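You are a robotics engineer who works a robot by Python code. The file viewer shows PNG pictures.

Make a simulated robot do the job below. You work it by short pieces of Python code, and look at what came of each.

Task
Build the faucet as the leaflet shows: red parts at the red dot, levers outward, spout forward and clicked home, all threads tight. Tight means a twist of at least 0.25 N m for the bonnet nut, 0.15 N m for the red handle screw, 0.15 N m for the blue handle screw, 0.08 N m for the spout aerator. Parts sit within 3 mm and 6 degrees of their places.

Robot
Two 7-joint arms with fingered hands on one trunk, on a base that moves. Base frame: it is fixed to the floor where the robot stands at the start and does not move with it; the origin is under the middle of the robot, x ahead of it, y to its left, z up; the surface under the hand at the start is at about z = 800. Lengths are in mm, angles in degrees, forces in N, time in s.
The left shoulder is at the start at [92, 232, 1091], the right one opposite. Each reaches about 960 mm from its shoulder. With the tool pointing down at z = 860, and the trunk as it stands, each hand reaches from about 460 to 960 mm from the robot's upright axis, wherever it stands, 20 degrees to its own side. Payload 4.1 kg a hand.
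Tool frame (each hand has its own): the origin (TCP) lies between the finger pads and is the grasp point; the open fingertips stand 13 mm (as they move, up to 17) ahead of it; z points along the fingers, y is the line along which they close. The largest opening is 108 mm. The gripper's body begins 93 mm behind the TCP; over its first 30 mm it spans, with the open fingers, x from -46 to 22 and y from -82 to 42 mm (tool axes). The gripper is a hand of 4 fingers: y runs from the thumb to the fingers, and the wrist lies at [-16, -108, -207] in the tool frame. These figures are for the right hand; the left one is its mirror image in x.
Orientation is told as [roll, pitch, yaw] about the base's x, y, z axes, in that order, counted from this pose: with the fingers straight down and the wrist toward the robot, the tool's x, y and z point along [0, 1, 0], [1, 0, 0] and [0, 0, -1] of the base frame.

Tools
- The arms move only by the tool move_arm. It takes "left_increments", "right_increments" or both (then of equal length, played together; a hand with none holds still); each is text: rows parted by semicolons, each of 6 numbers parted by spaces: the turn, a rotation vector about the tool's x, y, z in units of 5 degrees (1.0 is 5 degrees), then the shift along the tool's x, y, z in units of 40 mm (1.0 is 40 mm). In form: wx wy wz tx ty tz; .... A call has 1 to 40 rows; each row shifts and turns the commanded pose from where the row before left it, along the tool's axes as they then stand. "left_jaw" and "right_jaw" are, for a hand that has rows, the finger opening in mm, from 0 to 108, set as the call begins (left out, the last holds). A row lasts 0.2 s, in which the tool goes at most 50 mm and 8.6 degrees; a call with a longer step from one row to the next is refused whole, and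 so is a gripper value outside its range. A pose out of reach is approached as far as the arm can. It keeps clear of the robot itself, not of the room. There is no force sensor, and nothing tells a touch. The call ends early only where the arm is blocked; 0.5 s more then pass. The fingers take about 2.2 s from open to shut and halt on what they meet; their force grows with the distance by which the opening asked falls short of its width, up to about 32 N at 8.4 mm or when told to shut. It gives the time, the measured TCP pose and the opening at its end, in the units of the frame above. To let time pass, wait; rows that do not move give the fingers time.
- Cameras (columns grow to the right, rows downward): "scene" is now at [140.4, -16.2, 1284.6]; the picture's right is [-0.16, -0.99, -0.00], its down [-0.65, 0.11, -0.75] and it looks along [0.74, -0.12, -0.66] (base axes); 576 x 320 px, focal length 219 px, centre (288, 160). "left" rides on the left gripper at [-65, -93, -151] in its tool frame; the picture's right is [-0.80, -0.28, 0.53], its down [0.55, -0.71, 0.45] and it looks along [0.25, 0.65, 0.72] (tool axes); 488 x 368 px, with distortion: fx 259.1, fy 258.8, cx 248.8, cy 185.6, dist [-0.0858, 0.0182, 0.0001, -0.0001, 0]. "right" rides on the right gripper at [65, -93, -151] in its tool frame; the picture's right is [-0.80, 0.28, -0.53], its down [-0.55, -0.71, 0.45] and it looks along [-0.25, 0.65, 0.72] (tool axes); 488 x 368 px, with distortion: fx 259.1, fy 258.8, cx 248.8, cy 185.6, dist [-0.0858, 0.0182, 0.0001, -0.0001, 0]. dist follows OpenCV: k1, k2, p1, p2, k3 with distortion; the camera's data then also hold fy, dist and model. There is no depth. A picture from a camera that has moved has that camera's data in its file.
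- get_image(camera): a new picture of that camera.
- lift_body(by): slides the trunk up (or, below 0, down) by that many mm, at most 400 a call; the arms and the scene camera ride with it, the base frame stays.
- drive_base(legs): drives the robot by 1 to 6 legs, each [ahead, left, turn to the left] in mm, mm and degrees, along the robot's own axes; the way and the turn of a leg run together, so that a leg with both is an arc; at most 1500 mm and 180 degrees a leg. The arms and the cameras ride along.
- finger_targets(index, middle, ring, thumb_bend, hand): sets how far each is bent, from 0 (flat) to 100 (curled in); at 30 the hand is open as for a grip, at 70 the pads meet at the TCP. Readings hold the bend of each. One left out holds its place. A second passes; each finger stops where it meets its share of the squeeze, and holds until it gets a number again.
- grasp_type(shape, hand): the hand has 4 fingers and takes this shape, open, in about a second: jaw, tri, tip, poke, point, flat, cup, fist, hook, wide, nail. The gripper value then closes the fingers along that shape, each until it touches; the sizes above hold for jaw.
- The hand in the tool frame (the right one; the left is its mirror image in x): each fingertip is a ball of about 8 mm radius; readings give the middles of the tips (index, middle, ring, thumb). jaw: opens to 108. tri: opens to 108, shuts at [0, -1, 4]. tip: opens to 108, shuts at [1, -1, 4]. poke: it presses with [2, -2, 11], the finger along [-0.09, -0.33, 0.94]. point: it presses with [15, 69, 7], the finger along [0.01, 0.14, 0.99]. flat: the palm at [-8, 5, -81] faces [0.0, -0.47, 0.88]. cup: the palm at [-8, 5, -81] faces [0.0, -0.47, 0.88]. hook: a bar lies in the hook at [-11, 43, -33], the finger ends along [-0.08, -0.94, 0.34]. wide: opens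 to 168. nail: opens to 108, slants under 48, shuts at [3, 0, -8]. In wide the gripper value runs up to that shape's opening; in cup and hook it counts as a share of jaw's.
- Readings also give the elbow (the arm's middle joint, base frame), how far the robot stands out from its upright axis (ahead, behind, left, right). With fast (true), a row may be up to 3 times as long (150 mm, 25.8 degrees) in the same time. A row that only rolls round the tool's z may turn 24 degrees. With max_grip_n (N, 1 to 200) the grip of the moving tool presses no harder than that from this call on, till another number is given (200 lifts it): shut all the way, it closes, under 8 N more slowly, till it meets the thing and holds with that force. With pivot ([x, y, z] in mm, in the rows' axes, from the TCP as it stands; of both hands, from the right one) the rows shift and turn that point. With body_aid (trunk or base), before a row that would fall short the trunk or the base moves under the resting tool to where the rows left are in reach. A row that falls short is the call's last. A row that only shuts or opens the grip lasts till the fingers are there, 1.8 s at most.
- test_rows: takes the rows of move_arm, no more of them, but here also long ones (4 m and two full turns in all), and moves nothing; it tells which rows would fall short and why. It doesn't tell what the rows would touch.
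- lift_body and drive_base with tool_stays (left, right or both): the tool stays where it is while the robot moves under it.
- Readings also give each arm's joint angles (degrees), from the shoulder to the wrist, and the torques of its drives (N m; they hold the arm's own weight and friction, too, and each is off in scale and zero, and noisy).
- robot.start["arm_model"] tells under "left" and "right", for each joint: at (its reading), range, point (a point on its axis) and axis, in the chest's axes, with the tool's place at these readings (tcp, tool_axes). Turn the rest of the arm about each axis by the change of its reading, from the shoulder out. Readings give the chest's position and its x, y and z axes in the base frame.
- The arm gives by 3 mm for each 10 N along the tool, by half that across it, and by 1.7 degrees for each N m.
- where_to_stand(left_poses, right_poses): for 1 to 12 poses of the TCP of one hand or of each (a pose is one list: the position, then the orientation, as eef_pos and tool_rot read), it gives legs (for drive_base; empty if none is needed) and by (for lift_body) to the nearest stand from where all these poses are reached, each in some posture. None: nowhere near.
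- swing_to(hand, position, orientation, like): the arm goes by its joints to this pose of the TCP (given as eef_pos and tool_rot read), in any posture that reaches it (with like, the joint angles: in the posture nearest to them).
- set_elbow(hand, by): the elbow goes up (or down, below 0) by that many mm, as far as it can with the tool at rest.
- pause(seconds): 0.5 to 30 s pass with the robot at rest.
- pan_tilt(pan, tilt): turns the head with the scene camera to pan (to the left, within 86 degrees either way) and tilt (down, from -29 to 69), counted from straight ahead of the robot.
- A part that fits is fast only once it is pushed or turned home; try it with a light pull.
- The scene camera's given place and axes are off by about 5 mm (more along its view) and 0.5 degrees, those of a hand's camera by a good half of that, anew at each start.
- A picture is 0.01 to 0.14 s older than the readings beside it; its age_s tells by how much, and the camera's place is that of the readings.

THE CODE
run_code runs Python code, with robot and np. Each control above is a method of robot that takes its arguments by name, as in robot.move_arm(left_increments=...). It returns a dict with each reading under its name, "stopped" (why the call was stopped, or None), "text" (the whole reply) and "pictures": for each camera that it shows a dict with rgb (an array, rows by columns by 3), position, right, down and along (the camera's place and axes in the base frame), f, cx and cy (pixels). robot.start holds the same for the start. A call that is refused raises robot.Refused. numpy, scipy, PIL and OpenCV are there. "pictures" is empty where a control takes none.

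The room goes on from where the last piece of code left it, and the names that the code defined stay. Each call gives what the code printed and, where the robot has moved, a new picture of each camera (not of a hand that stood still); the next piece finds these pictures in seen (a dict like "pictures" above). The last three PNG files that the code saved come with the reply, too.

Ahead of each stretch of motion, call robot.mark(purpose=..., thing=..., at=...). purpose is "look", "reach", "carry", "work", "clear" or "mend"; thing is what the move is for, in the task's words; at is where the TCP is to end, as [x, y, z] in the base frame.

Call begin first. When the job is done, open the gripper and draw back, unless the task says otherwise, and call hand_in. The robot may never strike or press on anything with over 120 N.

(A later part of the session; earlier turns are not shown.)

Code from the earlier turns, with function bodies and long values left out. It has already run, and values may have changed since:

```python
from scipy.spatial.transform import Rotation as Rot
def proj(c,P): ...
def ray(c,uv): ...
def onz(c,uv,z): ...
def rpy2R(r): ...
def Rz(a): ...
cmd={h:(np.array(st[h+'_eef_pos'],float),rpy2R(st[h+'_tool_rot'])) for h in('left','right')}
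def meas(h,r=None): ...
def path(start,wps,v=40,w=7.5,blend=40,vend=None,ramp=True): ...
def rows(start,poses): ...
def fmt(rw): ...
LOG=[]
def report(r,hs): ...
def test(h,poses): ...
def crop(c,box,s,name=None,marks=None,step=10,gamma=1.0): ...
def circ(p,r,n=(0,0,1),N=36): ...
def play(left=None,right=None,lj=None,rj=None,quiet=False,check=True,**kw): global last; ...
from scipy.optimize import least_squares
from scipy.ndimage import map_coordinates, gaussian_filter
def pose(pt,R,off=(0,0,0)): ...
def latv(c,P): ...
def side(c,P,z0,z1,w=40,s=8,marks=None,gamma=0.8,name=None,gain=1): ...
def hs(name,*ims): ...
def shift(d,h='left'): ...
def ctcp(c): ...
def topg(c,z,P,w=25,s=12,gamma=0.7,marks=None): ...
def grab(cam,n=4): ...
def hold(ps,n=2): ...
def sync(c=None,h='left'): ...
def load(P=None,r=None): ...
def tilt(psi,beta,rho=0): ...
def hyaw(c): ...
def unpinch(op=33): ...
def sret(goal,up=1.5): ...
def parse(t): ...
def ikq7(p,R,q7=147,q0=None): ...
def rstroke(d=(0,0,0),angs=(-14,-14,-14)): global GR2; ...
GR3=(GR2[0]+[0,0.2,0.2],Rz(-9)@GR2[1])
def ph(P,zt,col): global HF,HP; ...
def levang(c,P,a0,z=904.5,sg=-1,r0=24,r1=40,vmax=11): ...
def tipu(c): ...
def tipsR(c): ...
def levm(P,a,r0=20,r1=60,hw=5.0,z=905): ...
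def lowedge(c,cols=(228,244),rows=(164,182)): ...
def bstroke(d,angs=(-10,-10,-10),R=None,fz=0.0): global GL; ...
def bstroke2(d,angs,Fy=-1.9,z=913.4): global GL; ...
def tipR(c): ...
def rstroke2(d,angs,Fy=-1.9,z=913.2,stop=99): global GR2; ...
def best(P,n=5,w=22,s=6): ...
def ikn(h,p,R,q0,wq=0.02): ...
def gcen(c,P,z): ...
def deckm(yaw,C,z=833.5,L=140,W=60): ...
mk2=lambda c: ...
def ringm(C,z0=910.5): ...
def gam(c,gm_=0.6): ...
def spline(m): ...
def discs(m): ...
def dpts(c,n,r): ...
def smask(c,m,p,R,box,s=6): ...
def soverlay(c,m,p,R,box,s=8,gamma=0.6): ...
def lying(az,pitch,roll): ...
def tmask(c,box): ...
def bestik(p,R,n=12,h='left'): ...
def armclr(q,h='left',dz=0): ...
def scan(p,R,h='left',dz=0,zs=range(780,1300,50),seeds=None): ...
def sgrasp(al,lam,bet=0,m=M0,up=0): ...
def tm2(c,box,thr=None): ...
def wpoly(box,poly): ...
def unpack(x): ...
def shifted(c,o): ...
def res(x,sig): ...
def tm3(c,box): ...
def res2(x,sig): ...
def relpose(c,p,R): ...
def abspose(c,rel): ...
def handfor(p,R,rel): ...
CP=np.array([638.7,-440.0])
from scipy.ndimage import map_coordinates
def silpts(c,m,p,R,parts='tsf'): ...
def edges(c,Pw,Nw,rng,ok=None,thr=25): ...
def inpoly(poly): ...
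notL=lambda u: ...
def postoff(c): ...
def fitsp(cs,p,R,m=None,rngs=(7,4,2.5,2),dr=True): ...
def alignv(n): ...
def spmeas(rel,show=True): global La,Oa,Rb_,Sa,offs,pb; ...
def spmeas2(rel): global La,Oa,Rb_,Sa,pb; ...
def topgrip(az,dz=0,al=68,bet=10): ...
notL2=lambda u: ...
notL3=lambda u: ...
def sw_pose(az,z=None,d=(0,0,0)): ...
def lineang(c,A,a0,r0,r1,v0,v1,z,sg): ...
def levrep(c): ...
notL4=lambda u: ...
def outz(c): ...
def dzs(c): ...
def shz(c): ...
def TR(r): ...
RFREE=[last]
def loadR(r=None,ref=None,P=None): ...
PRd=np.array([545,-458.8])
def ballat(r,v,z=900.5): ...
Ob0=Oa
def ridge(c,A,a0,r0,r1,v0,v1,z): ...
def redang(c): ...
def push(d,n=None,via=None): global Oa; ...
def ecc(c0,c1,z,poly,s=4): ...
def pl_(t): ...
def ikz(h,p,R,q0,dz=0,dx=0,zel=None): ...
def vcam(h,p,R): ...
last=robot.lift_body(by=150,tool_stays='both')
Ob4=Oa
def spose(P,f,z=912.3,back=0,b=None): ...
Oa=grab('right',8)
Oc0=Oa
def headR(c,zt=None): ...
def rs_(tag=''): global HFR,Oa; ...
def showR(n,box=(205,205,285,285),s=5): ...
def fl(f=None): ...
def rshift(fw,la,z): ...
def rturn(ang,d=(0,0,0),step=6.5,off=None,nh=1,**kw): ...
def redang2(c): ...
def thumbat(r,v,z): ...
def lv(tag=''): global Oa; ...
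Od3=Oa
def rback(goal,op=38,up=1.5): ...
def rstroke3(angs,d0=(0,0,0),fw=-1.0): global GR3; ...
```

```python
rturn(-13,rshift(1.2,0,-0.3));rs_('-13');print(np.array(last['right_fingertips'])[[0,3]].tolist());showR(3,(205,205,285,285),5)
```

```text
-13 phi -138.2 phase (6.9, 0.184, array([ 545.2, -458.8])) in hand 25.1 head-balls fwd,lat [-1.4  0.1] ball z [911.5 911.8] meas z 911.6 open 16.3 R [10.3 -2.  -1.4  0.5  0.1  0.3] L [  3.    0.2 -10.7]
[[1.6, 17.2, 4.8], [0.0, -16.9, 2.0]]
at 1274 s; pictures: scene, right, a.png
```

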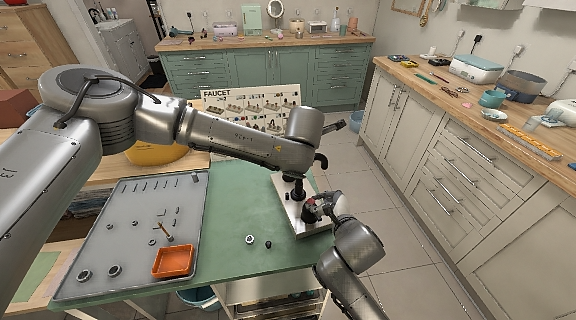

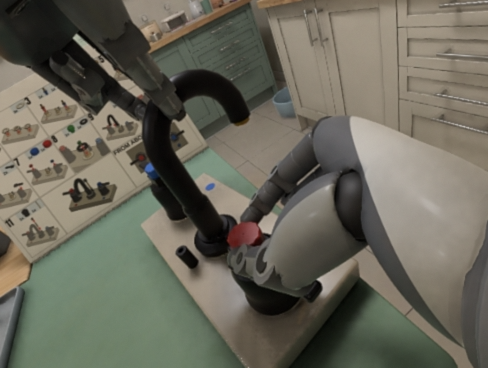

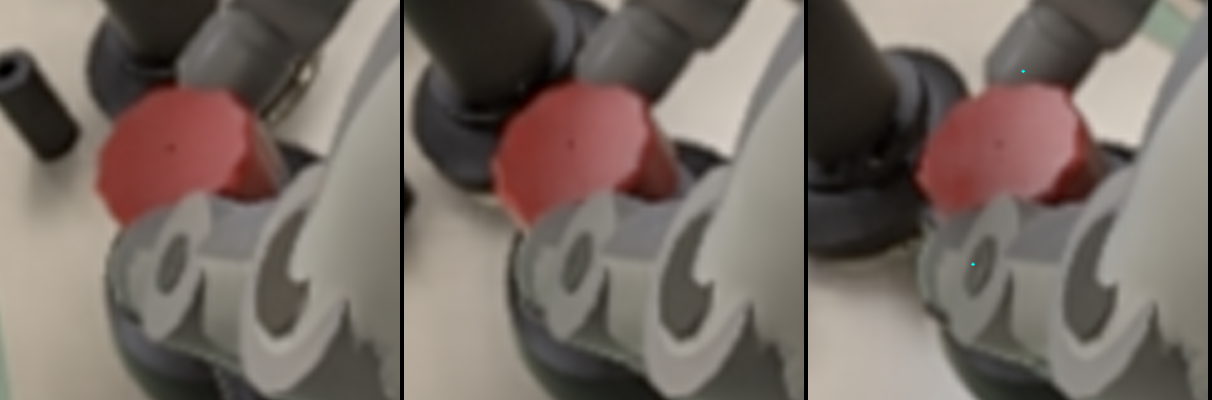

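```python
print(onz(Od3,(101,322),815.5), onz(Ob0,(146.5,174),815.5))
PA=np.array([510.5,-261.]);BA=38;OFFA=np.array([1.2,-0.5,3.0])
def apose(P,f,z,back=0,b=None):
    R=tilt(f+90,-(b or BA));u=np.array([np.cos(np.radians(f)),np.sin(np.radians(f)),0])
    return pose(np.r_[P[:2],z]+back*u,R,OFFA)
RO=rpy2R((-20,-25,-80))
sync(grab('left'))
Rl=cmd['left'][1];mixR=lambda A,B,t:A@Rot.from_rotvec(Rot.from_matrix(A.T@B).as_rotvec()*t).as_matrix()
pl=[shift((0,0,1))]*2+hold(path(cmd['left'],[shift((2,8,62)),((700,-390,1062),mixR(Rl,RO,0.6)),((735,-345,1024),RO)],v=22,w=7.5,blend=25),1)
pr=[cmd['right']]*3+hold(path(cmd['right'],[shift((-3,-4,28),'right'),apose((528,-420),-105,975,b=47),apose(PA,-72,848+150,18)],v=26,w=6,blend=30),1)
print(len(pl),len(pr))
t=robot.test_rows(left_increments=fmt(rows(cmd['left'],hold(pl,max(0,len(pr)-len(pl))))),right_increments=fmt(rows(cmd['right'],hold(pr,max(0,len(pl)-len(pr))))));print(t['text'])
for dz in(-150,0):
    q0=[30,60,-30,120,80,-50,50];print(dz)
    for f_ in(-165,-150,-100,-60,-30,-15):
        q0,el,e,m=ikz('right',*apose((657,-529),f_,928),q0,dz,zel=1000);print('   ',f_,q0.round().astype(int),el,e,m)
    print(ikz('right',*apose(PA,-72,810),[33,30,-43,130,40,-70,69],dz,zel=950))
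```

```text
[ 512.66 -268.5   815.5 ] [ 513.42 -267.01  815.5 ]
21 19
every row is in reach
left fingertips at the last pose, as now bent (base frame): [[730.0, -362.0, 1024.0], [751.0, -362.0, 1018.0], [782.0, -310.0, 1069.0], [735.0, -331.0, 1009.0]]
right fingertips at the last pose, as now bent (base frame): [[532.0, -271.0, 999.0], [529.0, -326.0, 1046.0], [533.0, -344.0, 1041.0], [501.0, -285.0, 1000.0]]
-150
    -165 [  64   55  -63  127   33 -114  159] [ 378. -779. 1023.] 0.2 1
    -150 [  56   59  -55  130   29 -101  143] [ 344. -809. 1000.] 0.0 14
    -100 [ 43  69 -37 121  58 -55  85] [ 271. -865. 1000.] 0.0 23
    -60 [ 51  61 -30  96 105 -67  19] [ 324. -827. 1000.] 0.0 48
    -30 [ 62  46 -26  69 112 -97 -11] [ 397. -746. 1000.] 0.0 18
    -15 [  67   37  -20   55  105 -114  -24] [ 432. -686. 1009.] 0.0 1
(array([ 55.03,  48.37, -73.16, 129.21,  30.69, -47.97,  98.83]), array([ 369., -761.,  949.]), np.float64(0.0), 15)
0
    -165 [  38   40  -54  116    3 -108  145] [ 318. -740.  999.] 0.0 7
    -150 [ 33  45 -50 119   4 -93 133] [ 287. -773. 1000.] 0.0 22
    -100 [ 24  49 -28 114  43 -55  70] [ 235. -811. 1000.] 0.0 30
    -60 [ 35  39 -12  90  84 -78   9] [ 305. -756. 1000.] 0.0 37
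    -30 [  50   21    9   63   71 -114  -25] [ 394. -634. 1024.] 0.1 1
    -15 [  59   26   -8   46   83 -114  -39] [ 424. -640. 1083.] 0.5 1
(array([ 30.41,  35.17, -62.76, 114.57,  25.  , -44.74,  75.41]), array([ 277., -722.,  949.]), np.float64(0.0), 29)
at 1274 s; pictures: scene
```

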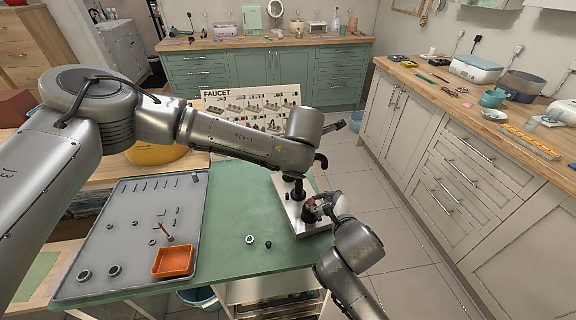

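```python
robot.mark(purpose='clear',thing='red handle screw and spout',at=pr[-1][0].round().tolist())
r=play(left=pl,right=pr,lj=40,rj=42);print(load().round(1),last['left_elbow'],last['right_elbow'])
La=grab('left');Oa=grab('right');Le0,Oe0=La,Oa
hs('a.png',crop(La,(0,0,488,368),1.5,step=50),crop(Oa,(0,0,488,368),1.5,step=50))
```

```text
left t 1279.6 pos [ 738.4 -348.  1018. ] rot [-20.0, -24.8, -80.1] err [ 3.4 -3.  -6. ] [ 0.2   0.03 -0.1 ] open 42.0 q [  93   24 -133   42   37   69   84] 
right t 1279.6 pos [ 517.4 -281.4 1001.4] rot [38.5, 0.3, 18.0] err [-0.   -0.78  1.77] [ 0.38  0.44 -0.  ] open 42.0 q [ 35  29 -37 134  42 -79  70] 
[ 0.6 -1.1  1.3 -0.3 -0.1  0.1] [476.2, -55.1, 1241.8] [318.4, -686.1, 953.3]
at 1280 s; pictures: scene, right, left, a.png
```

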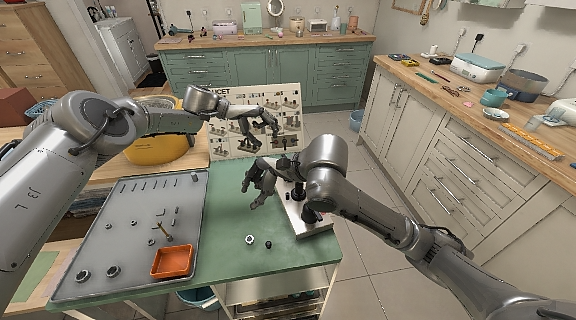

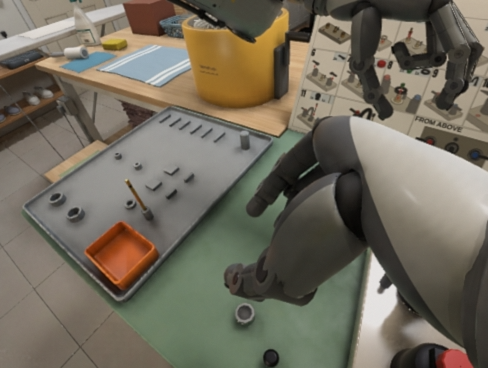

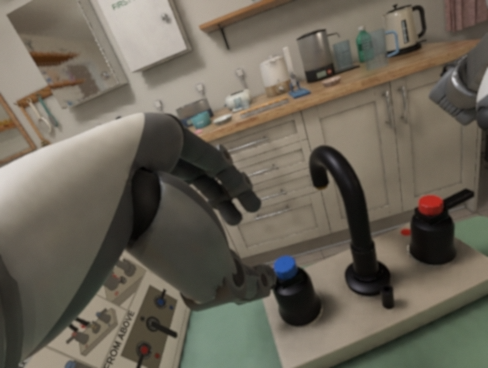

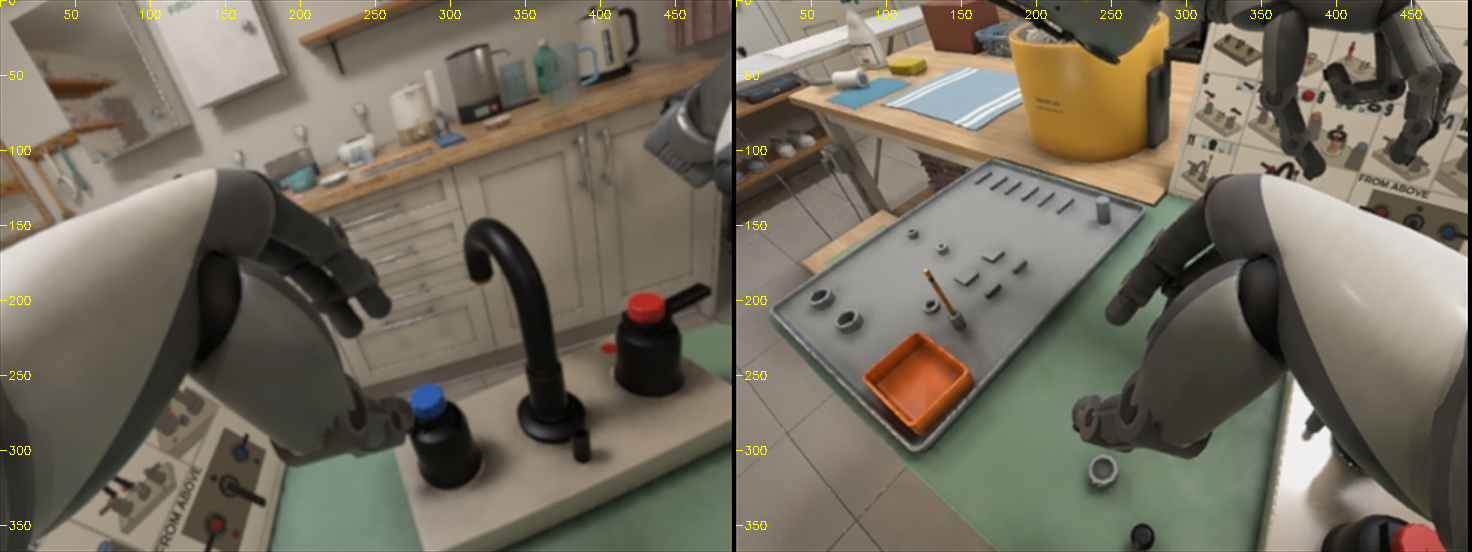

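```python
robot.mark(purpose='reach',thing='spout aerator',at=[517,-281,851])
last=robot.lift_body(by=-150);LOG.append(last['text'])
for h in('left','right'): cmd[h]=(cmd[h][0]+[0,0,-150],cmd[h][1])
report(last,['left','right']);print(last['right_elbow'],last['left_elbow'],load().round(1));RFREE.append(last)
La=grab('left',8);Oa=grab('right',8);Le1,Oe1=La,Oa
hs('a.png',crop(La,(0,0,488,368),1.5,step=50),crop(Oa,(0,0,488,368),1.5,step=50))
hs('b.png',topg(Oe0,815.5,(512,-265),25,12,0.8),topg(Oa,815.5,(512,-265),25,12,0.8))
```

```text
left t 1282.0 pos [ 737.7 -347.8  869.6] rot [-20.0, -24.8, -80.1] err [ 2.7 -2.8 -4.4] [ 0.2   0.03 -0.1 ] open 42.0 q [  92   24 -131   41   34   68   86] 
right t 1282.0 pos [ 515.6 -281.4  854.2] rot [38.5, 0.3, 18.0] err [-1.8  -0.78  4.57] [ 0.38  0.44 -0.  ] open 42.0 q [ 35  29 -37 134  42 -79  70] 
[314.9, -689.7, 805.6] [476.1, -52.4, 1090.7] [ 1.  -0.7  0.8 -0.5  0.1  0.1]
at 1282 s; pictures: scene, right, left, a.png, b.png
```

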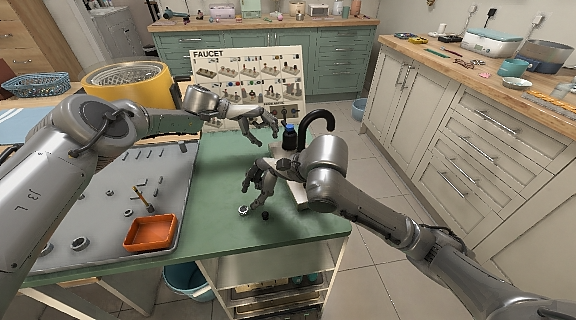

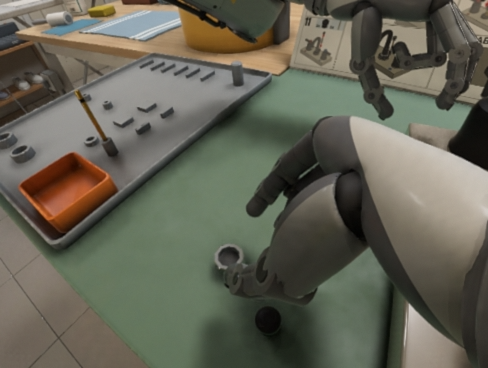

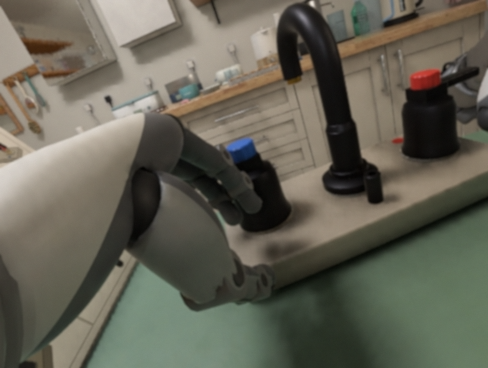

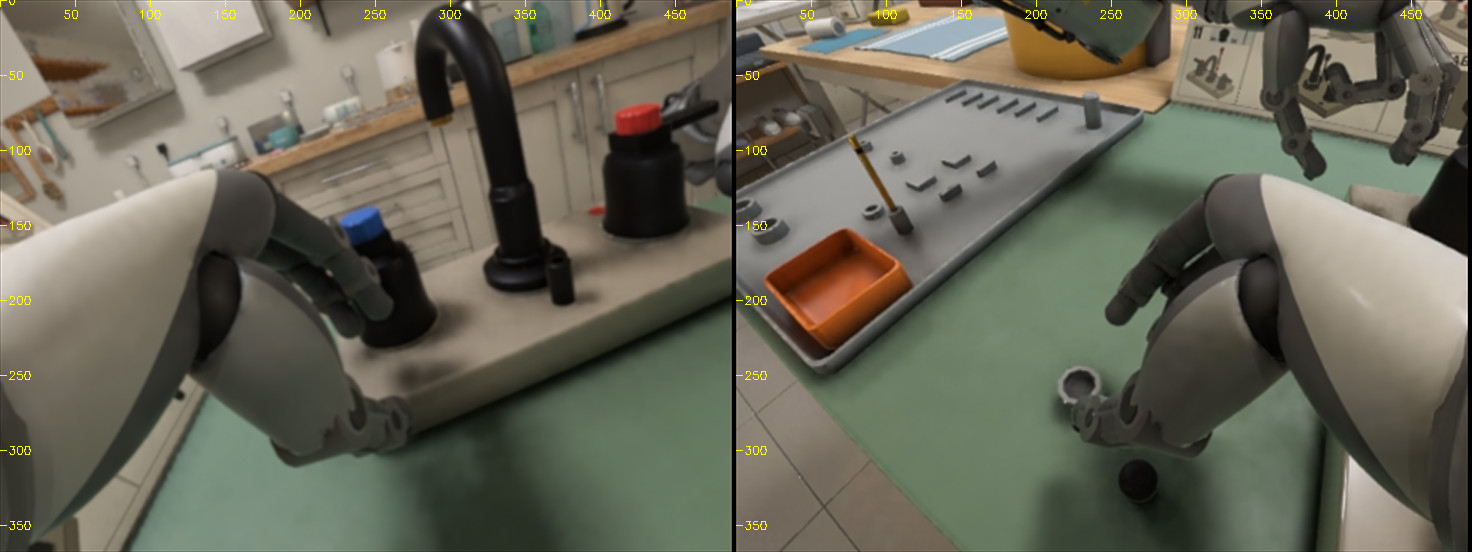

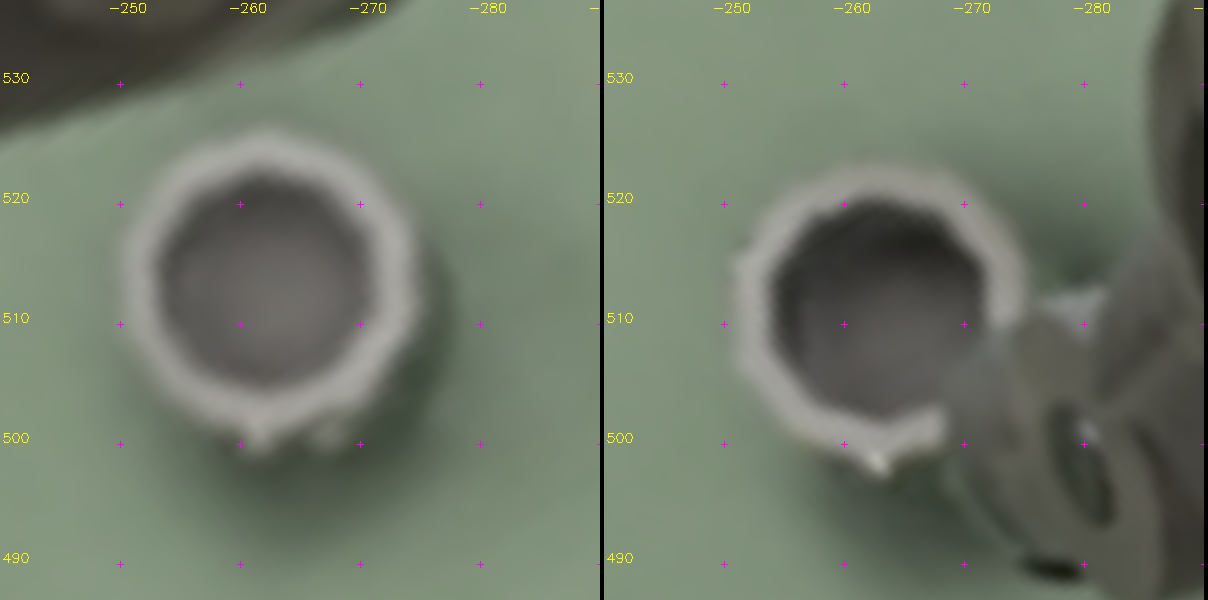

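```python
def ballmid(c): return tipsR(c)[[0,3]].mean(0)
print(ctcp(Oa)[0],ballmid(Oa),last['right_fingertips'])
PA=np.array([511.2,-263.0])
cmd['right']=((ctcp(Oa)[0]+meas('right')[0])/2,cmd['right'][1])
t=apose(PA,-80,818.5);robot.mark(purpose='reach',thing='spout aerator',at=t[0].round().tolist())
r=play(right=hold(path(cmd['right'],[apose(PA,-79,830,2),t],v=12,w=4,blend=10),1),rj=38);RFREE.append(r);print(last['right_elbow'])
Oa=grab('right',8);Oe2=Oa;print(ctcp(Oa)[0],tipsR(Oa)[[0,3]],last['right_fingertips'])
hs('b.png',crop(Oa,(190,190,310,310),5,step=0,gamma=0.8,marks=[tipsR(Oa)[[0,3]]]),topg(Oa,815.5,(512,-265),25,12,0.8))
```

```text
[ 516.4  -281.81  854.46] [ 515.71 -280.01  851.08] [[0.9, 28.4, 4.7], [-9.0, -4.1, -50.4], [-26.9, -8.2, -59.7], [-2.1, -28.6, 3.0]]
right t 1283.4 pos [ 512.4 -265.5  819.4] rot [38.3, 0.4, 10.3] err [ 0.22  0.16 -0.73] [0.22 0.45 0.3 ] open 36.9 q [ 30  25 -43 133  28 -80  76] 
[290.8, -663.1, 772.6]
[ 511.97 -266.55  820.1 ] [[ 537.21 -258.99  816.05]
 [ 485.24 -271.08  817.16]] [[-0.1, 26.2, 4.9], [-9.0, -4.1, -50.4], [-26.6, -7.9, -59.2], [-1.7, -27.1, 2.6]]
at 1283 s; pictures: scene, right, b.png
```

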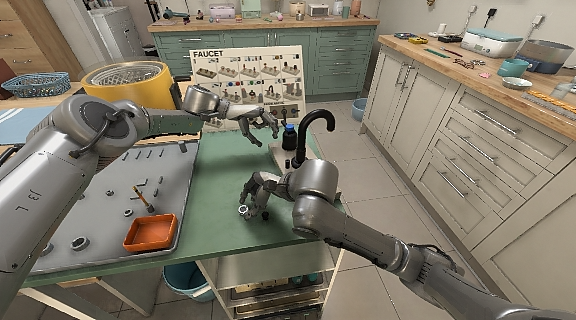

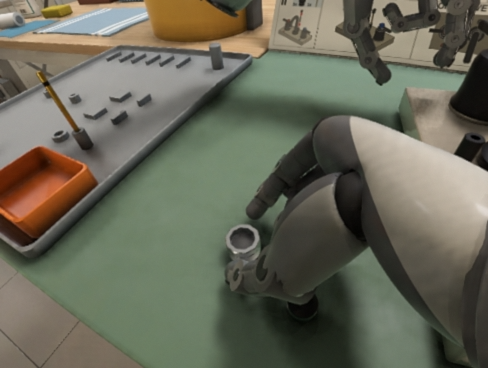

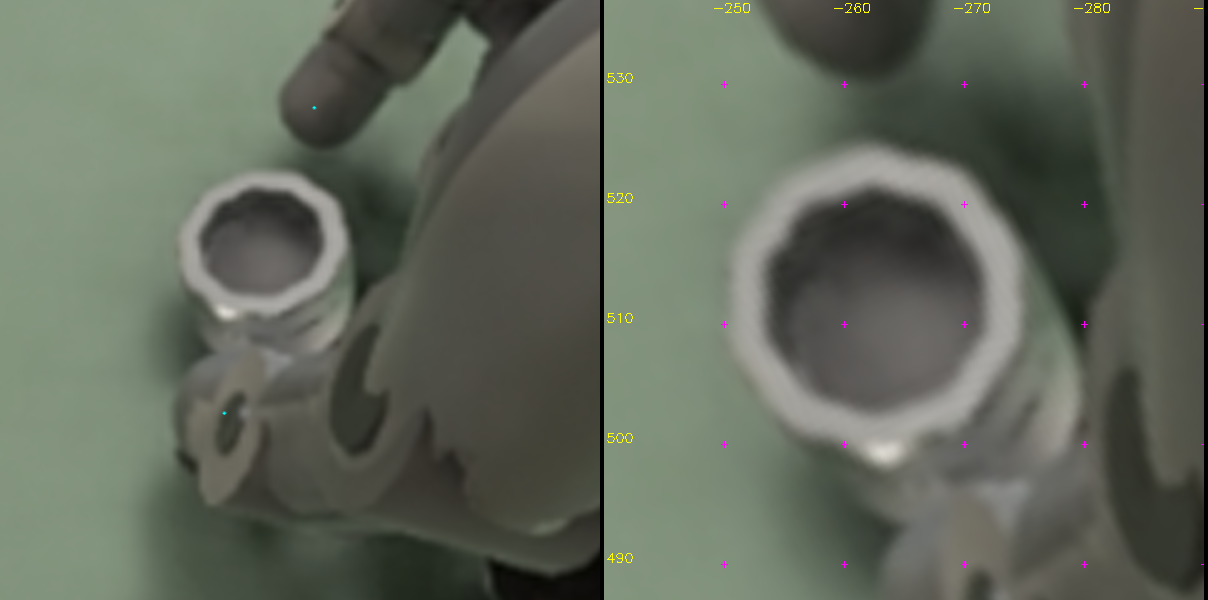

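```python
print(Oa['position'])
t=shift((0.6,2.6,-5.8),'right');robot.mark(purpose='reach',thing='spout aerator',at=t[0].round().tolist())
r=play(right=hold(path(cmd['right'],[t],v=4,ramp=False),1));print(loadR().round(1))
Oa=grab('right',8);Oe3=Oa;print(ctcp(Oa)[0],tipsR(Oa)[[0,3]],last['right_fingertips'])
hs('b.png',crop(Oa,(190,190,310,310),5,step=0,gamma=0.8,marks=[tipsR(Oa)[[0,3]],(circ((512,-262.7,815.5),12.1),(0,255,0)),(circ((512,-262.7,802),12.1),(255,0,0))]),topg(Oa,815.5,(512,-265),25,12,0.8))
```

```text
[ 426.42 -324.75  979.59]
right t 1284.1 pos [ 512.5 -263.1  815.6] rot [38.2, 0.3, 10.3] err [-0.28 -0.04  1.27] [0.14 0.33 0.3 ] open 36.8 q [ 30  24 -43 132  27 -79  76] 
[ 0.2  0.8 -2.5 -0.1  0.1  0.1]
[ 514.54 -265.21  813.73] [[ 539.8  -257.73  809.68]
 [ 487.79 -269.67  810.79]] [[-0.1, 26.2, 4.9], [-9.0, -4.1, -50.4], [-26.6, -7.9, -59.2], [-1.7, -27.1, 2.6]]
at 1284 s; pictures: scene, right, b.png
```

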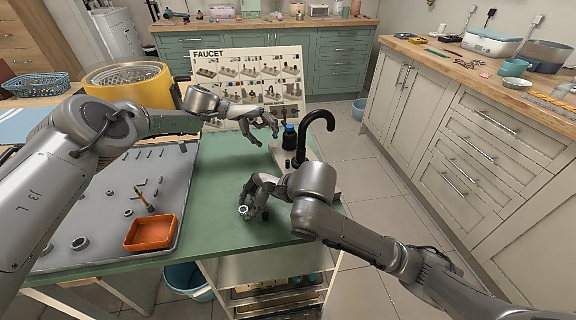

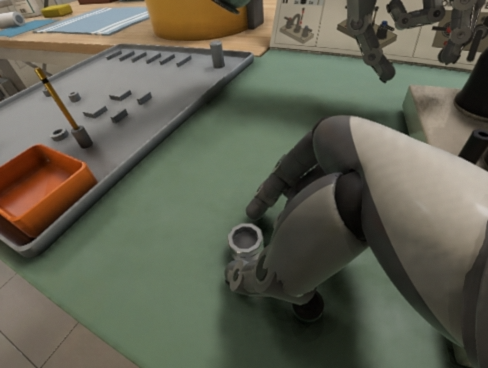

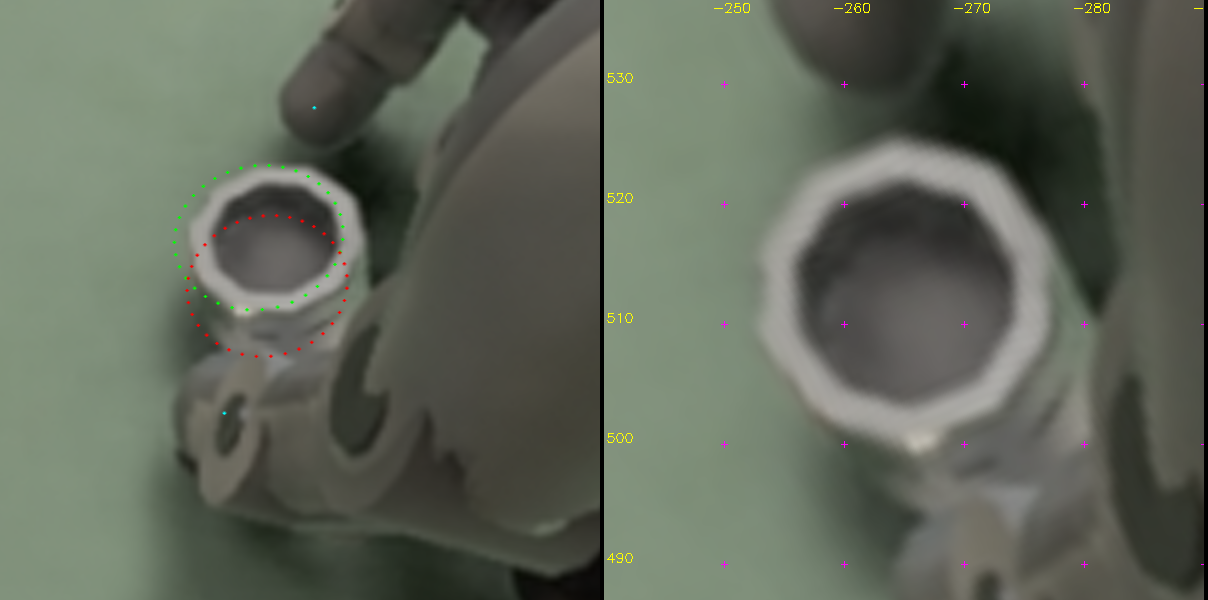

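```python
robot.mark(purpose='reach',thing='spout aerator',at=cmd['right'][0].round().tolist())
r=play(right=hold([shift((0,-0.3,-1.0),'right')],2),rj=0,max_grip_n=8);print(loadR().round(1))
Oa=grab('right',8);Oe4=Oa;print(ctcp(Oa)[0],tipsR(Oa)[[0,3]],last['right_fingertips'])
hs('b.png',crop(Oa,(190,190,310,310),5,step=0,gamma=0.8,marks=[tipsR(Oa)[[0,3]]]),topg(Oa,815.5,(512,-265),25,12,0.8))
```

```text
right t 1285.2 pos [ 512.  -263.2  815.4] rot [38.4, 0.4, 10.3] err [-0.78  0.16  2.07] [0.32 0.46 0.3 ] open 19.2 q [ 30  24 -43 132  28 -79  76] 
[ 0.7  0.6 -4.4 -0.1 -0.2 -0.2]
[ 513.23 -263.99  815.29] [[ 528.   -258.1   811.99]
 [ 490.49 -267.06  812.26]] [[0.5, 15.6, 4.5], [-9.0, -4.1, -50.4], [-26.6, -7.9, -59.2], [-1.2, -22.9, 3.1]]
at 1285 s; pictures: scene, right, b.png
```

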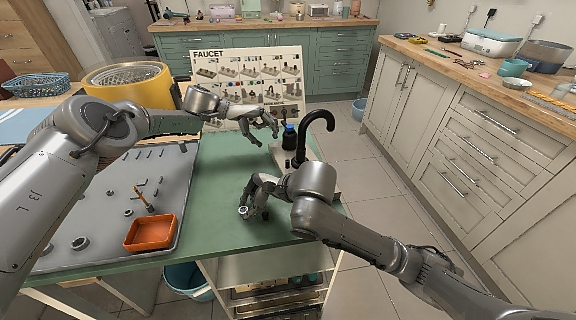

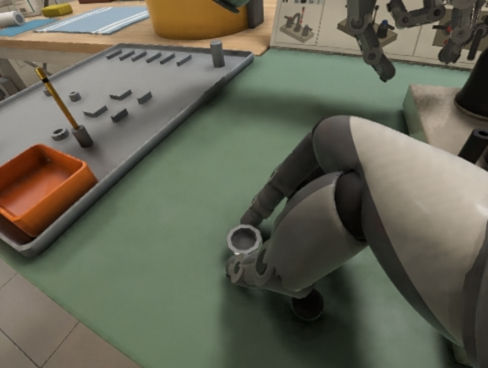

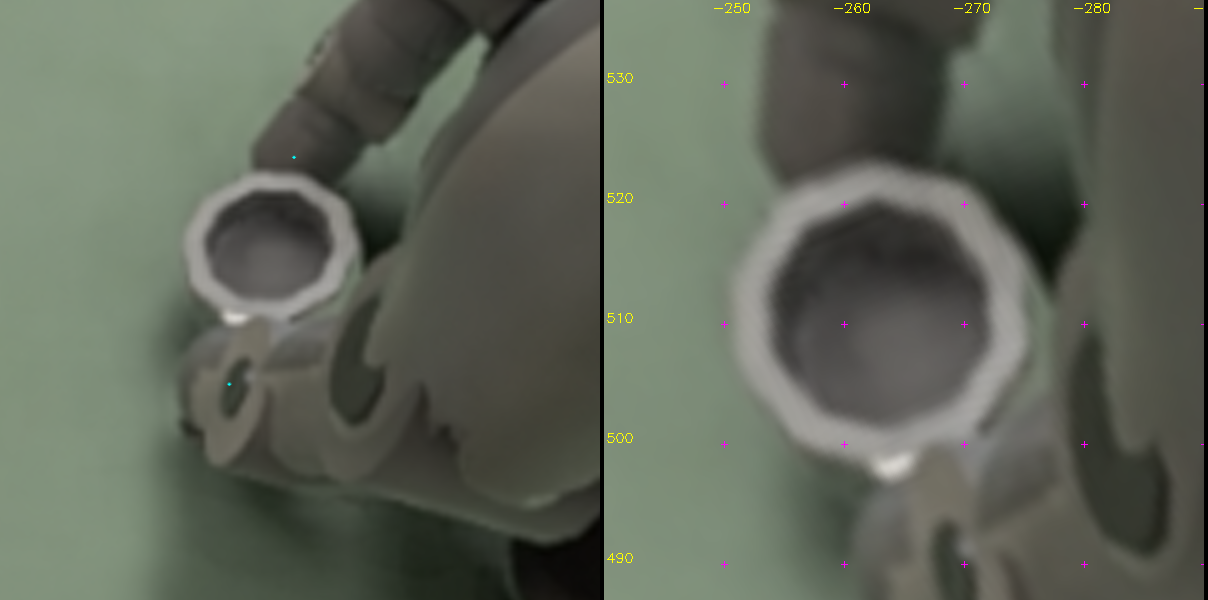

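```python
t=shift((0,0,27),'right');robot.mark(purpose='carry',thing='spout aerator',at=t[0].round().tolist())
r=play(right=[shift((0,0,0.5),'right')]*3+hold(path(cmd['right'],[t],v=9),1),rj=0,max_grip_n=12);RFREE.append(r)
Oa=grab('right',8);Oe5=Oa;print(ctcp(Oa)[0],tipsR(Oa)[[0,3]],last['right_fingertips'])
hs('b.png',crop(Oe4,(190,190,310,310),5,step=0,gamma=0.8),crop(Oa,(190,190,310,310),5,step=0,gamma=0.8,marks=[tipsR(Oa)[[0,3]]]))
```

```text
right t 1287.1 pos [ 511.6 -261.7  839.6] rot [38.3, 0.2, 10.1] err [-1.18  1.66 -0.73] [0.26 0.25 0.1 ] open 19.4 q [ 32  24 -42 134  29 -83  78] 
[ 512.11 -261.96  841.06] [[ 524.63 -255.94  838.22]
 [ 490.29 -265.02  838.87]] [[1.2, 13.4, 4.5], [-9.7, -2.6, -63.4], [-26.7, -5.1, -69.6], [-0.8, -22.0, 2.3]]
at 1287 s; pictures: scene, right, b.png
```

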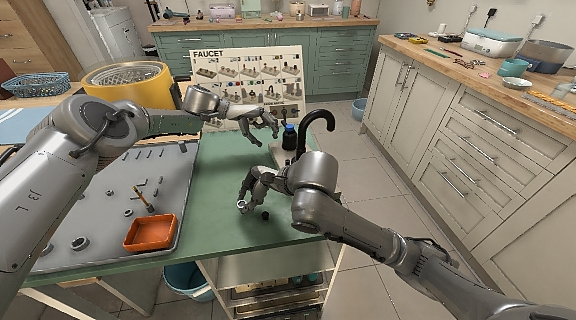

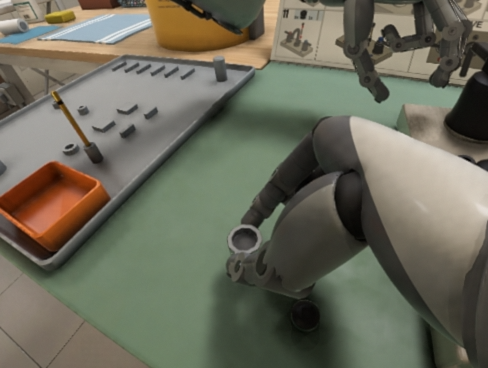

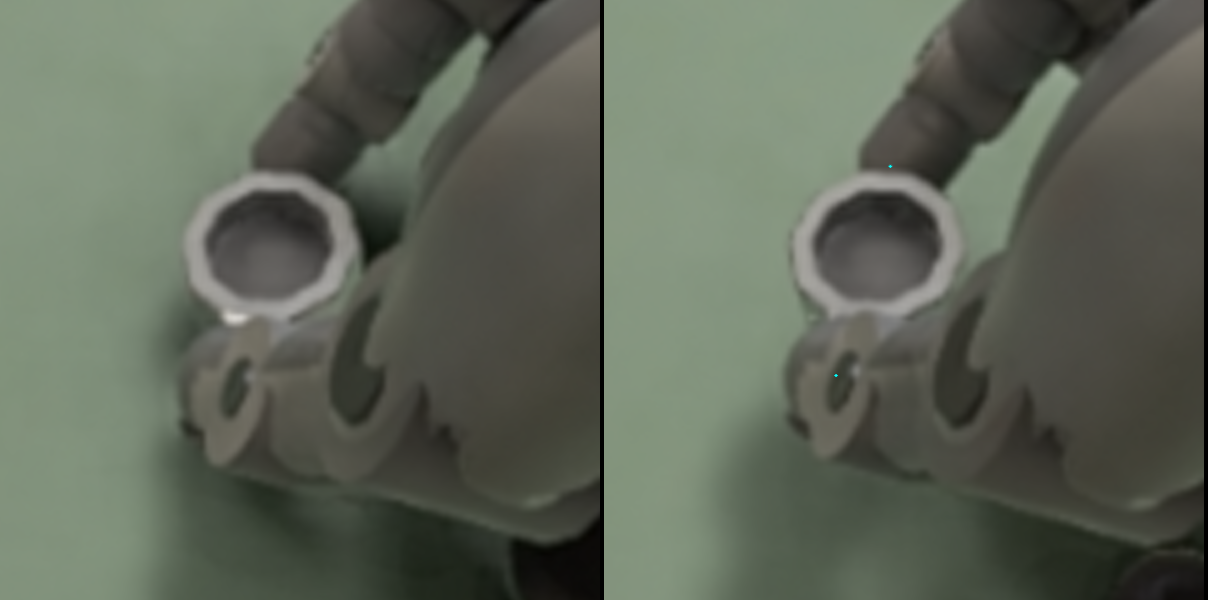

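```python
Oa=grab('right',16);Oe5=Oa
def rimpts(c,uv0,rs=(7,22),ths=np.arange(0,360,6)):
    g=np.asarray(c['rgb'],np.float32);I=g.min(2)*1.0-0.8*(g[...,1]-g[...,2]).clip(0);out=[];inn=[]
    rr=np.arange(rs[0],rs[1],0.1)
    for t in np.radians(ths):
        u=uv0[0]+rr*np.cos(t);v=uv0[1]+rr*np.sin(t)*0.85;p=map_coordinates(I,[v-0.5,u-0.5],order=3);d=np.gradient(gaussian_filter(p,2))
        i=np.argmax(np.where(rr<15,d,-9));j=np.argmin(np.where((rr>rr[i]+1.5)&(rr<rr[i]+6),d,9))
        inn.append((u[i],v[i],d[i]));out.append((u[j],v[j],-d[j]))
    return np.array(inn),np.array(out)
def hcam(c,R):
    """picture with its camera placed for TCP at origin and tool axes R"""
    d=vcam(c['cam'],np.zeros(3),R);d['rgb']=c['rgb'];return d
def fitrim(c,uv0,x0=(0,0,3,0,0),fixr=(8.95,12.0),free=(0,1,2,3,4)):
    inn,out=rimpts(c,uv0);x0=np.array(x0,float);free=list(free)
    def res(xx):
        x=x0.copy();x[free]=xx;n=np.array([np.tan(np.radians(x[3])),np.tan(np.radians(x[4])),1]);n/=np.linalg.norm(n);o=[]
        for pts,r_ in((inn,fixr[0]),(out,fixr[1])):
            V=np.array([ray(c,p[:2]) for p in pts]);t=((x[:3]-c['position'])@n)/(V@n);H=c['position']+V*t[:,None]
            o.append((np.linalg.norm(H-x[:3],axis=1)-r_)*np.clip(pts[:,2]/np.median(pts[:,2]),0,1))
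        return np.concatenate(o)
    o=least_squares(res,x0[free],loss='cauchy',f_scale=0.25);x=x0.copy();x[free]=o.x;return x.round(1),round(float(np.median(abs(o.fun))),2)
RH=tilt(0,-BA)
for k,c,uv in[('table',Oe3,(245.3,237.5)),('closed',Oe4,(244.3,239)),('held',Oe5,(245,239))]:
    print(k,fitrim(hcam(c,RH),uv))
hs('b.png',*[crop(c,(220,215,270,265),10,step=0,gamma=0.8) for c in(Oe3,Oe4,Oe5)])
```

```text
table (array([-4.4, -0.7,  6. , -0.2,  1.5]), 0.14)
closed (array([-5.4, -0.1,  5.7, -0.1,  1.5]), 0.13)
held (array([-3.9,  0.1,  3.2, -2.3,  0.7]), 0.17)
at 1287 s; pictures: b.png
```

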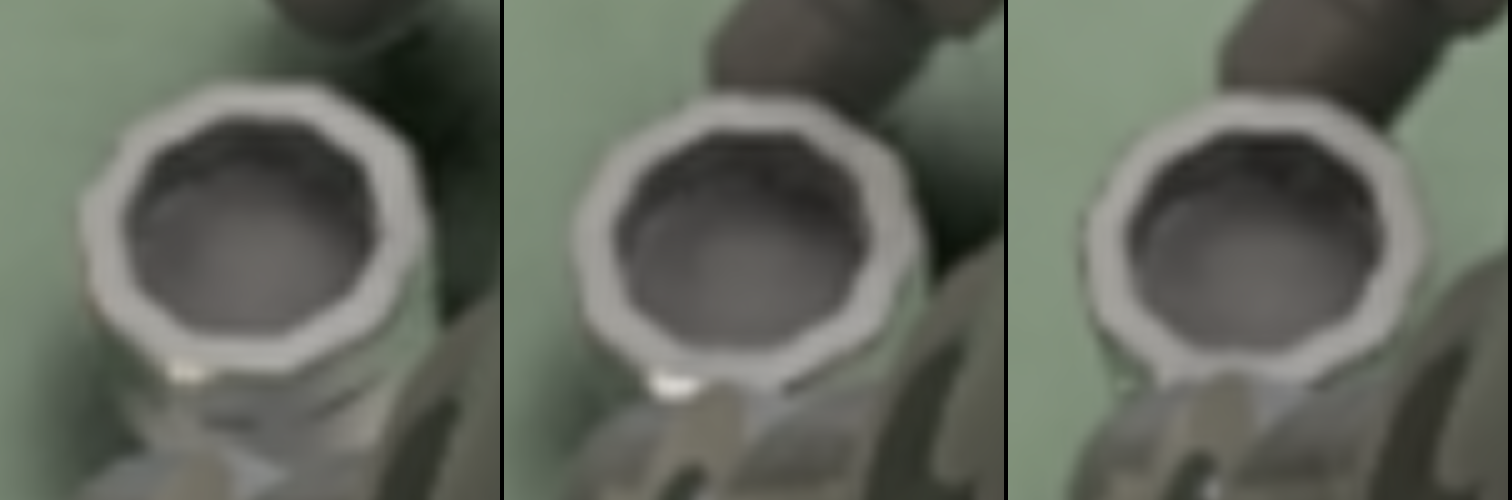

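```python
Pq=np.array([657,-529,937.])
hs('a.png',*[side(c,Pq,920,960,20,8,None,0.7) for c in(Le0,Le1,Ob4,Oc0,Od3)])
for c in(Le0,Le1,Ob4,Oc0,Od3): print(latv(c,Pq)[0][:2].round(2),c['position'].round())
OFFT=RH.T@np.array([-3.6,0.4,2.5]);print(OFFT)
def tpose(P,f,back=0):
    R=tilt(f+90,-BA);u=np.array([np.cos(np.radians(f)),np.sin(np.radians(f)),0]);return pose(np.array(P,float)+back*u,R,OFFT)
wp=[tpose((512,-285,958),-82),tpose((525,-500,958),-90),tpose((590,-585,935),-118),tpose((657,-529,921),-145,32)]
pr=hold(path(cmd['right'],wp,v=32,w=6,blend=55),1);print(len(pr));test('right',pr)
ps=pr+path(pr[-1],[tpose((657,-529,925),-145)],v=40,ramp=False)+[tpose((657,-529,937),f) for f in range(-145,-24,15)]
test('right',ps)
```

```text
[-0.99  0.13] [ 701. -200. 1125.]
[-0.99  0.13] [ 701. -199.  976.]
[ 0.25 -0.97] [ 442. -584. 1061.]
[-0.29 -0.96] [ 410. -453. 1067.]
[ 0.18 -0.98] [ 429. -570. 1062.]
[ 1.85 -3.6  -1.72]
23
every row is in reach
right fingertips at the last pose, as now bent (base frame): [[644.0, -560.0, 914.0], [595.0, -574.0, 961.0], [578.0, -583.0, 955.0], [622.0, -532.0, 914.0]]
every row is in reach
right fingertips at the last pose, as now bent (base frame): [[663.0, -512.0, 930.0], [701.0, -548.0, 976.0], [717.0, -558.0, 970.0], [650.0, -545.0, 929.0]]
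at 1287 s; pictures: scene, a.png
```

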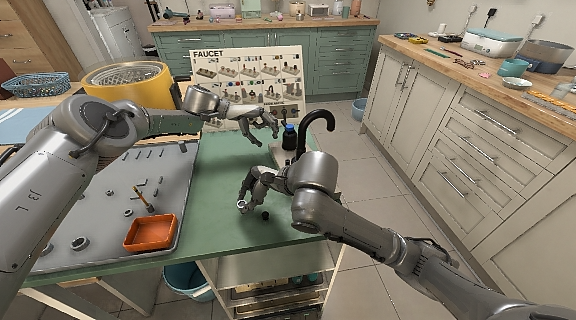

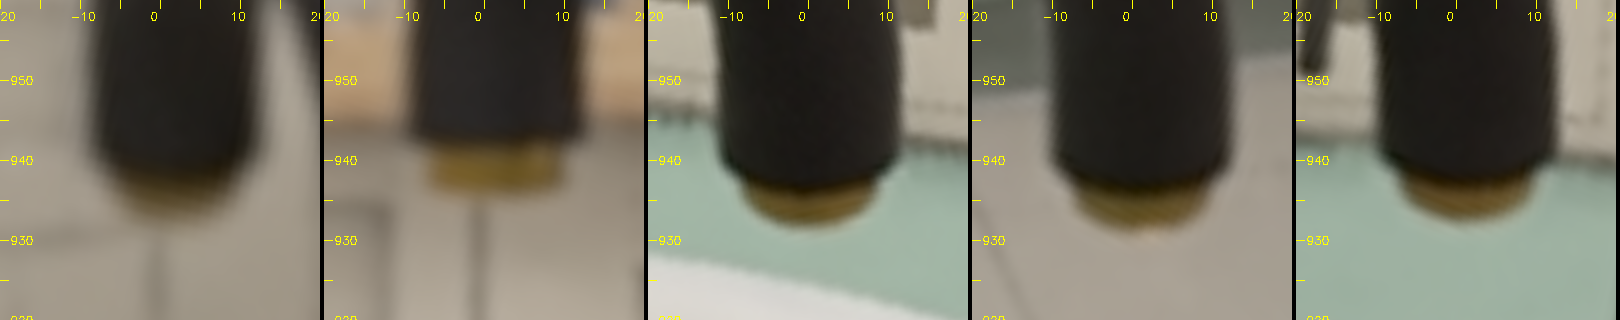

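```python
PO=np.array([655.5,-530,936.5])
wp=[tpose((512,-285,958),-82),tpose((525,-500,960),-90),tpose((590,-580,930),-122),tpose(PO+[0,0,-14],-145,14),tpose(PO+[0,0,-13],-145,0)]
pr=hold(path(cmd['right'],wp,v=32,w=6,blend=50),2);print(len(pr))
robot.mark(purpose='carry',thing='spout aerator',at=wp[-1][0].round().tolist())
r=play(right=pr);RFREE.append(r);print(last['right_elbow'],last['right_fingertips'])
La=grab('left',12);Oa=grab('right',12);Lf0,Of0=La,Oa
hs('a.png',side(La,PO,900,970,40,9,None,0.7),crop(Oa,(190,170,310,290),5.3,step=10,gamma=0.7))
print(ctcp(Oa)[0],fitrim(hcam(Oa,RH),(245,239)))
```

```text
25
right t 1292.2 pos [ 658.1 -532.7  917.3] rot [37.9, 0.3, -54.9] err [ 0.86  0.48 -3.7 ] [0.19 0.25 0.1 ] open 22.0 q [  37   33  -25  126    9 -110  107] 
[329.5, -711.1, 834.2] [[0.6, 15.2, 3.6], [-10.2, -2.6, -63.0], [-27.2, -5.0, -71.4], [-2.0, -21.2, 1.9]]
[ 659.18 -534.31  917.78] (array([ -8. ,  -2.5,  11.1,   2.7, -15.3]), 0.19)
at 1292 s; pictures: scene, right, a.png
```

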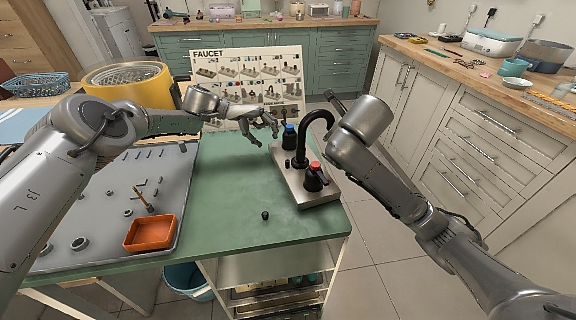

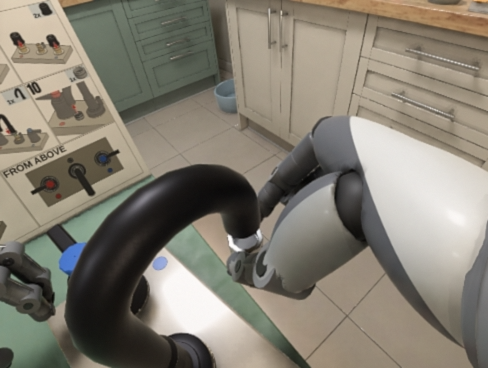

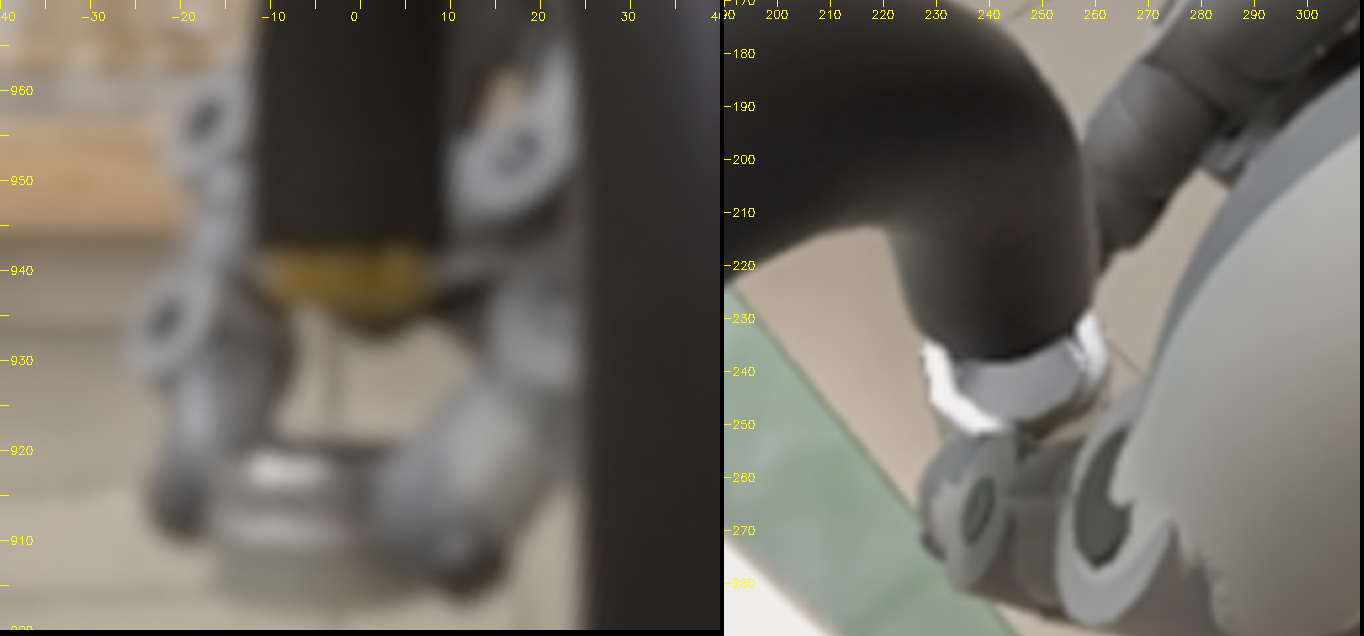

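```python
def edges_circ(c,C,r,ths,w=4,sg=0,n=(0,0,1),chan=None):
    """sub-pixel edge points near a projected circle"""
    g=np.asarray(c['rgb'],np.float32).sum(2) if chan is None else chan(np.asarray(c['rgb'],np.float32));g=np.log(g+40);out=[]
    for t in np.radians(ths):
        e=np.array([np.cos(t),np.sin(t),0]);rr=np.arange(r-w,r+w,0.1);uv=proj(c,np.array(C)+rr[:,None]*e)
        d=np.gradient(gaussian_filter(map_coordinates(g,[uv[:,1]-.5,uv[:,0]-.5],order=3),2));d=abs(d) if sg==0 else d*sg;i=d.argmax();out.append((*(np.array(C)+rr[i]*e)[:2],d[i]))
    return np.array(out)
def fitc(pts,C,r):
    o=least_squares(lambda x:(np.linalg.norm(pts[:,:2]-x,axis=1)-r)*np.clip(pts[:,2]/np.median(pts[:,2]),0,1),np.array(C[:2],float),loss='cauchy',f_scale=0.3);return o.x,float(np.median(abs(o.fun)))
def alignR(c,dz,show=True,Ci=(-2.5,0.4)):
    h=hcam(c,RH);zA=2.5;Ct=np.r_[Ci,zA+dz];Ca=np.r_[Ci,zA];az=np.degrees(np.arctan2(*(h['position'][1::-1]-Ct[1::-1])))
    for w in(5,3,2):
        x,e1=fitc(edges_circ(h,Ct,11,az+np.arange(-80,81,5),w,1),Ct,11);Ct[:2]=x
    for w in(2,1.5):
        x,e2=fitc(edges_circ(h,Ca,12,az+np.r_[-110:-29:5,30:111:5],w,0),Ca,12);Ca[:2]=x
    print('tube',Ct.round(1),round(e1,2),'aerator',Ca.round(1),round(e2,2),'delta H',(Ct-Ca)[:2].round(1),'world',(Rz(hyaw(c))@(Ct-Ca))[:2].round(1))
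    return crop(h,(215,205,275,265),10,step=0,gamma=0.7,marks=[(circ(Ct,11),(0,255,0)),(circ(Ca,12),(255,0,0)),(circ(Ca,9),(255,0,0))])
hs('a.png',alignR(Oa,23.3),side(La,PO,900,950,25,12,None,0.7))
```

```text
tube [-6.6 -0.9 25.8] 0.11 aerator [-3.  -0.   2.5] 0.2 delta H [-3.6 -0.9] world [-2.8  2.4]
at 1292 s; pictures: a.png
```

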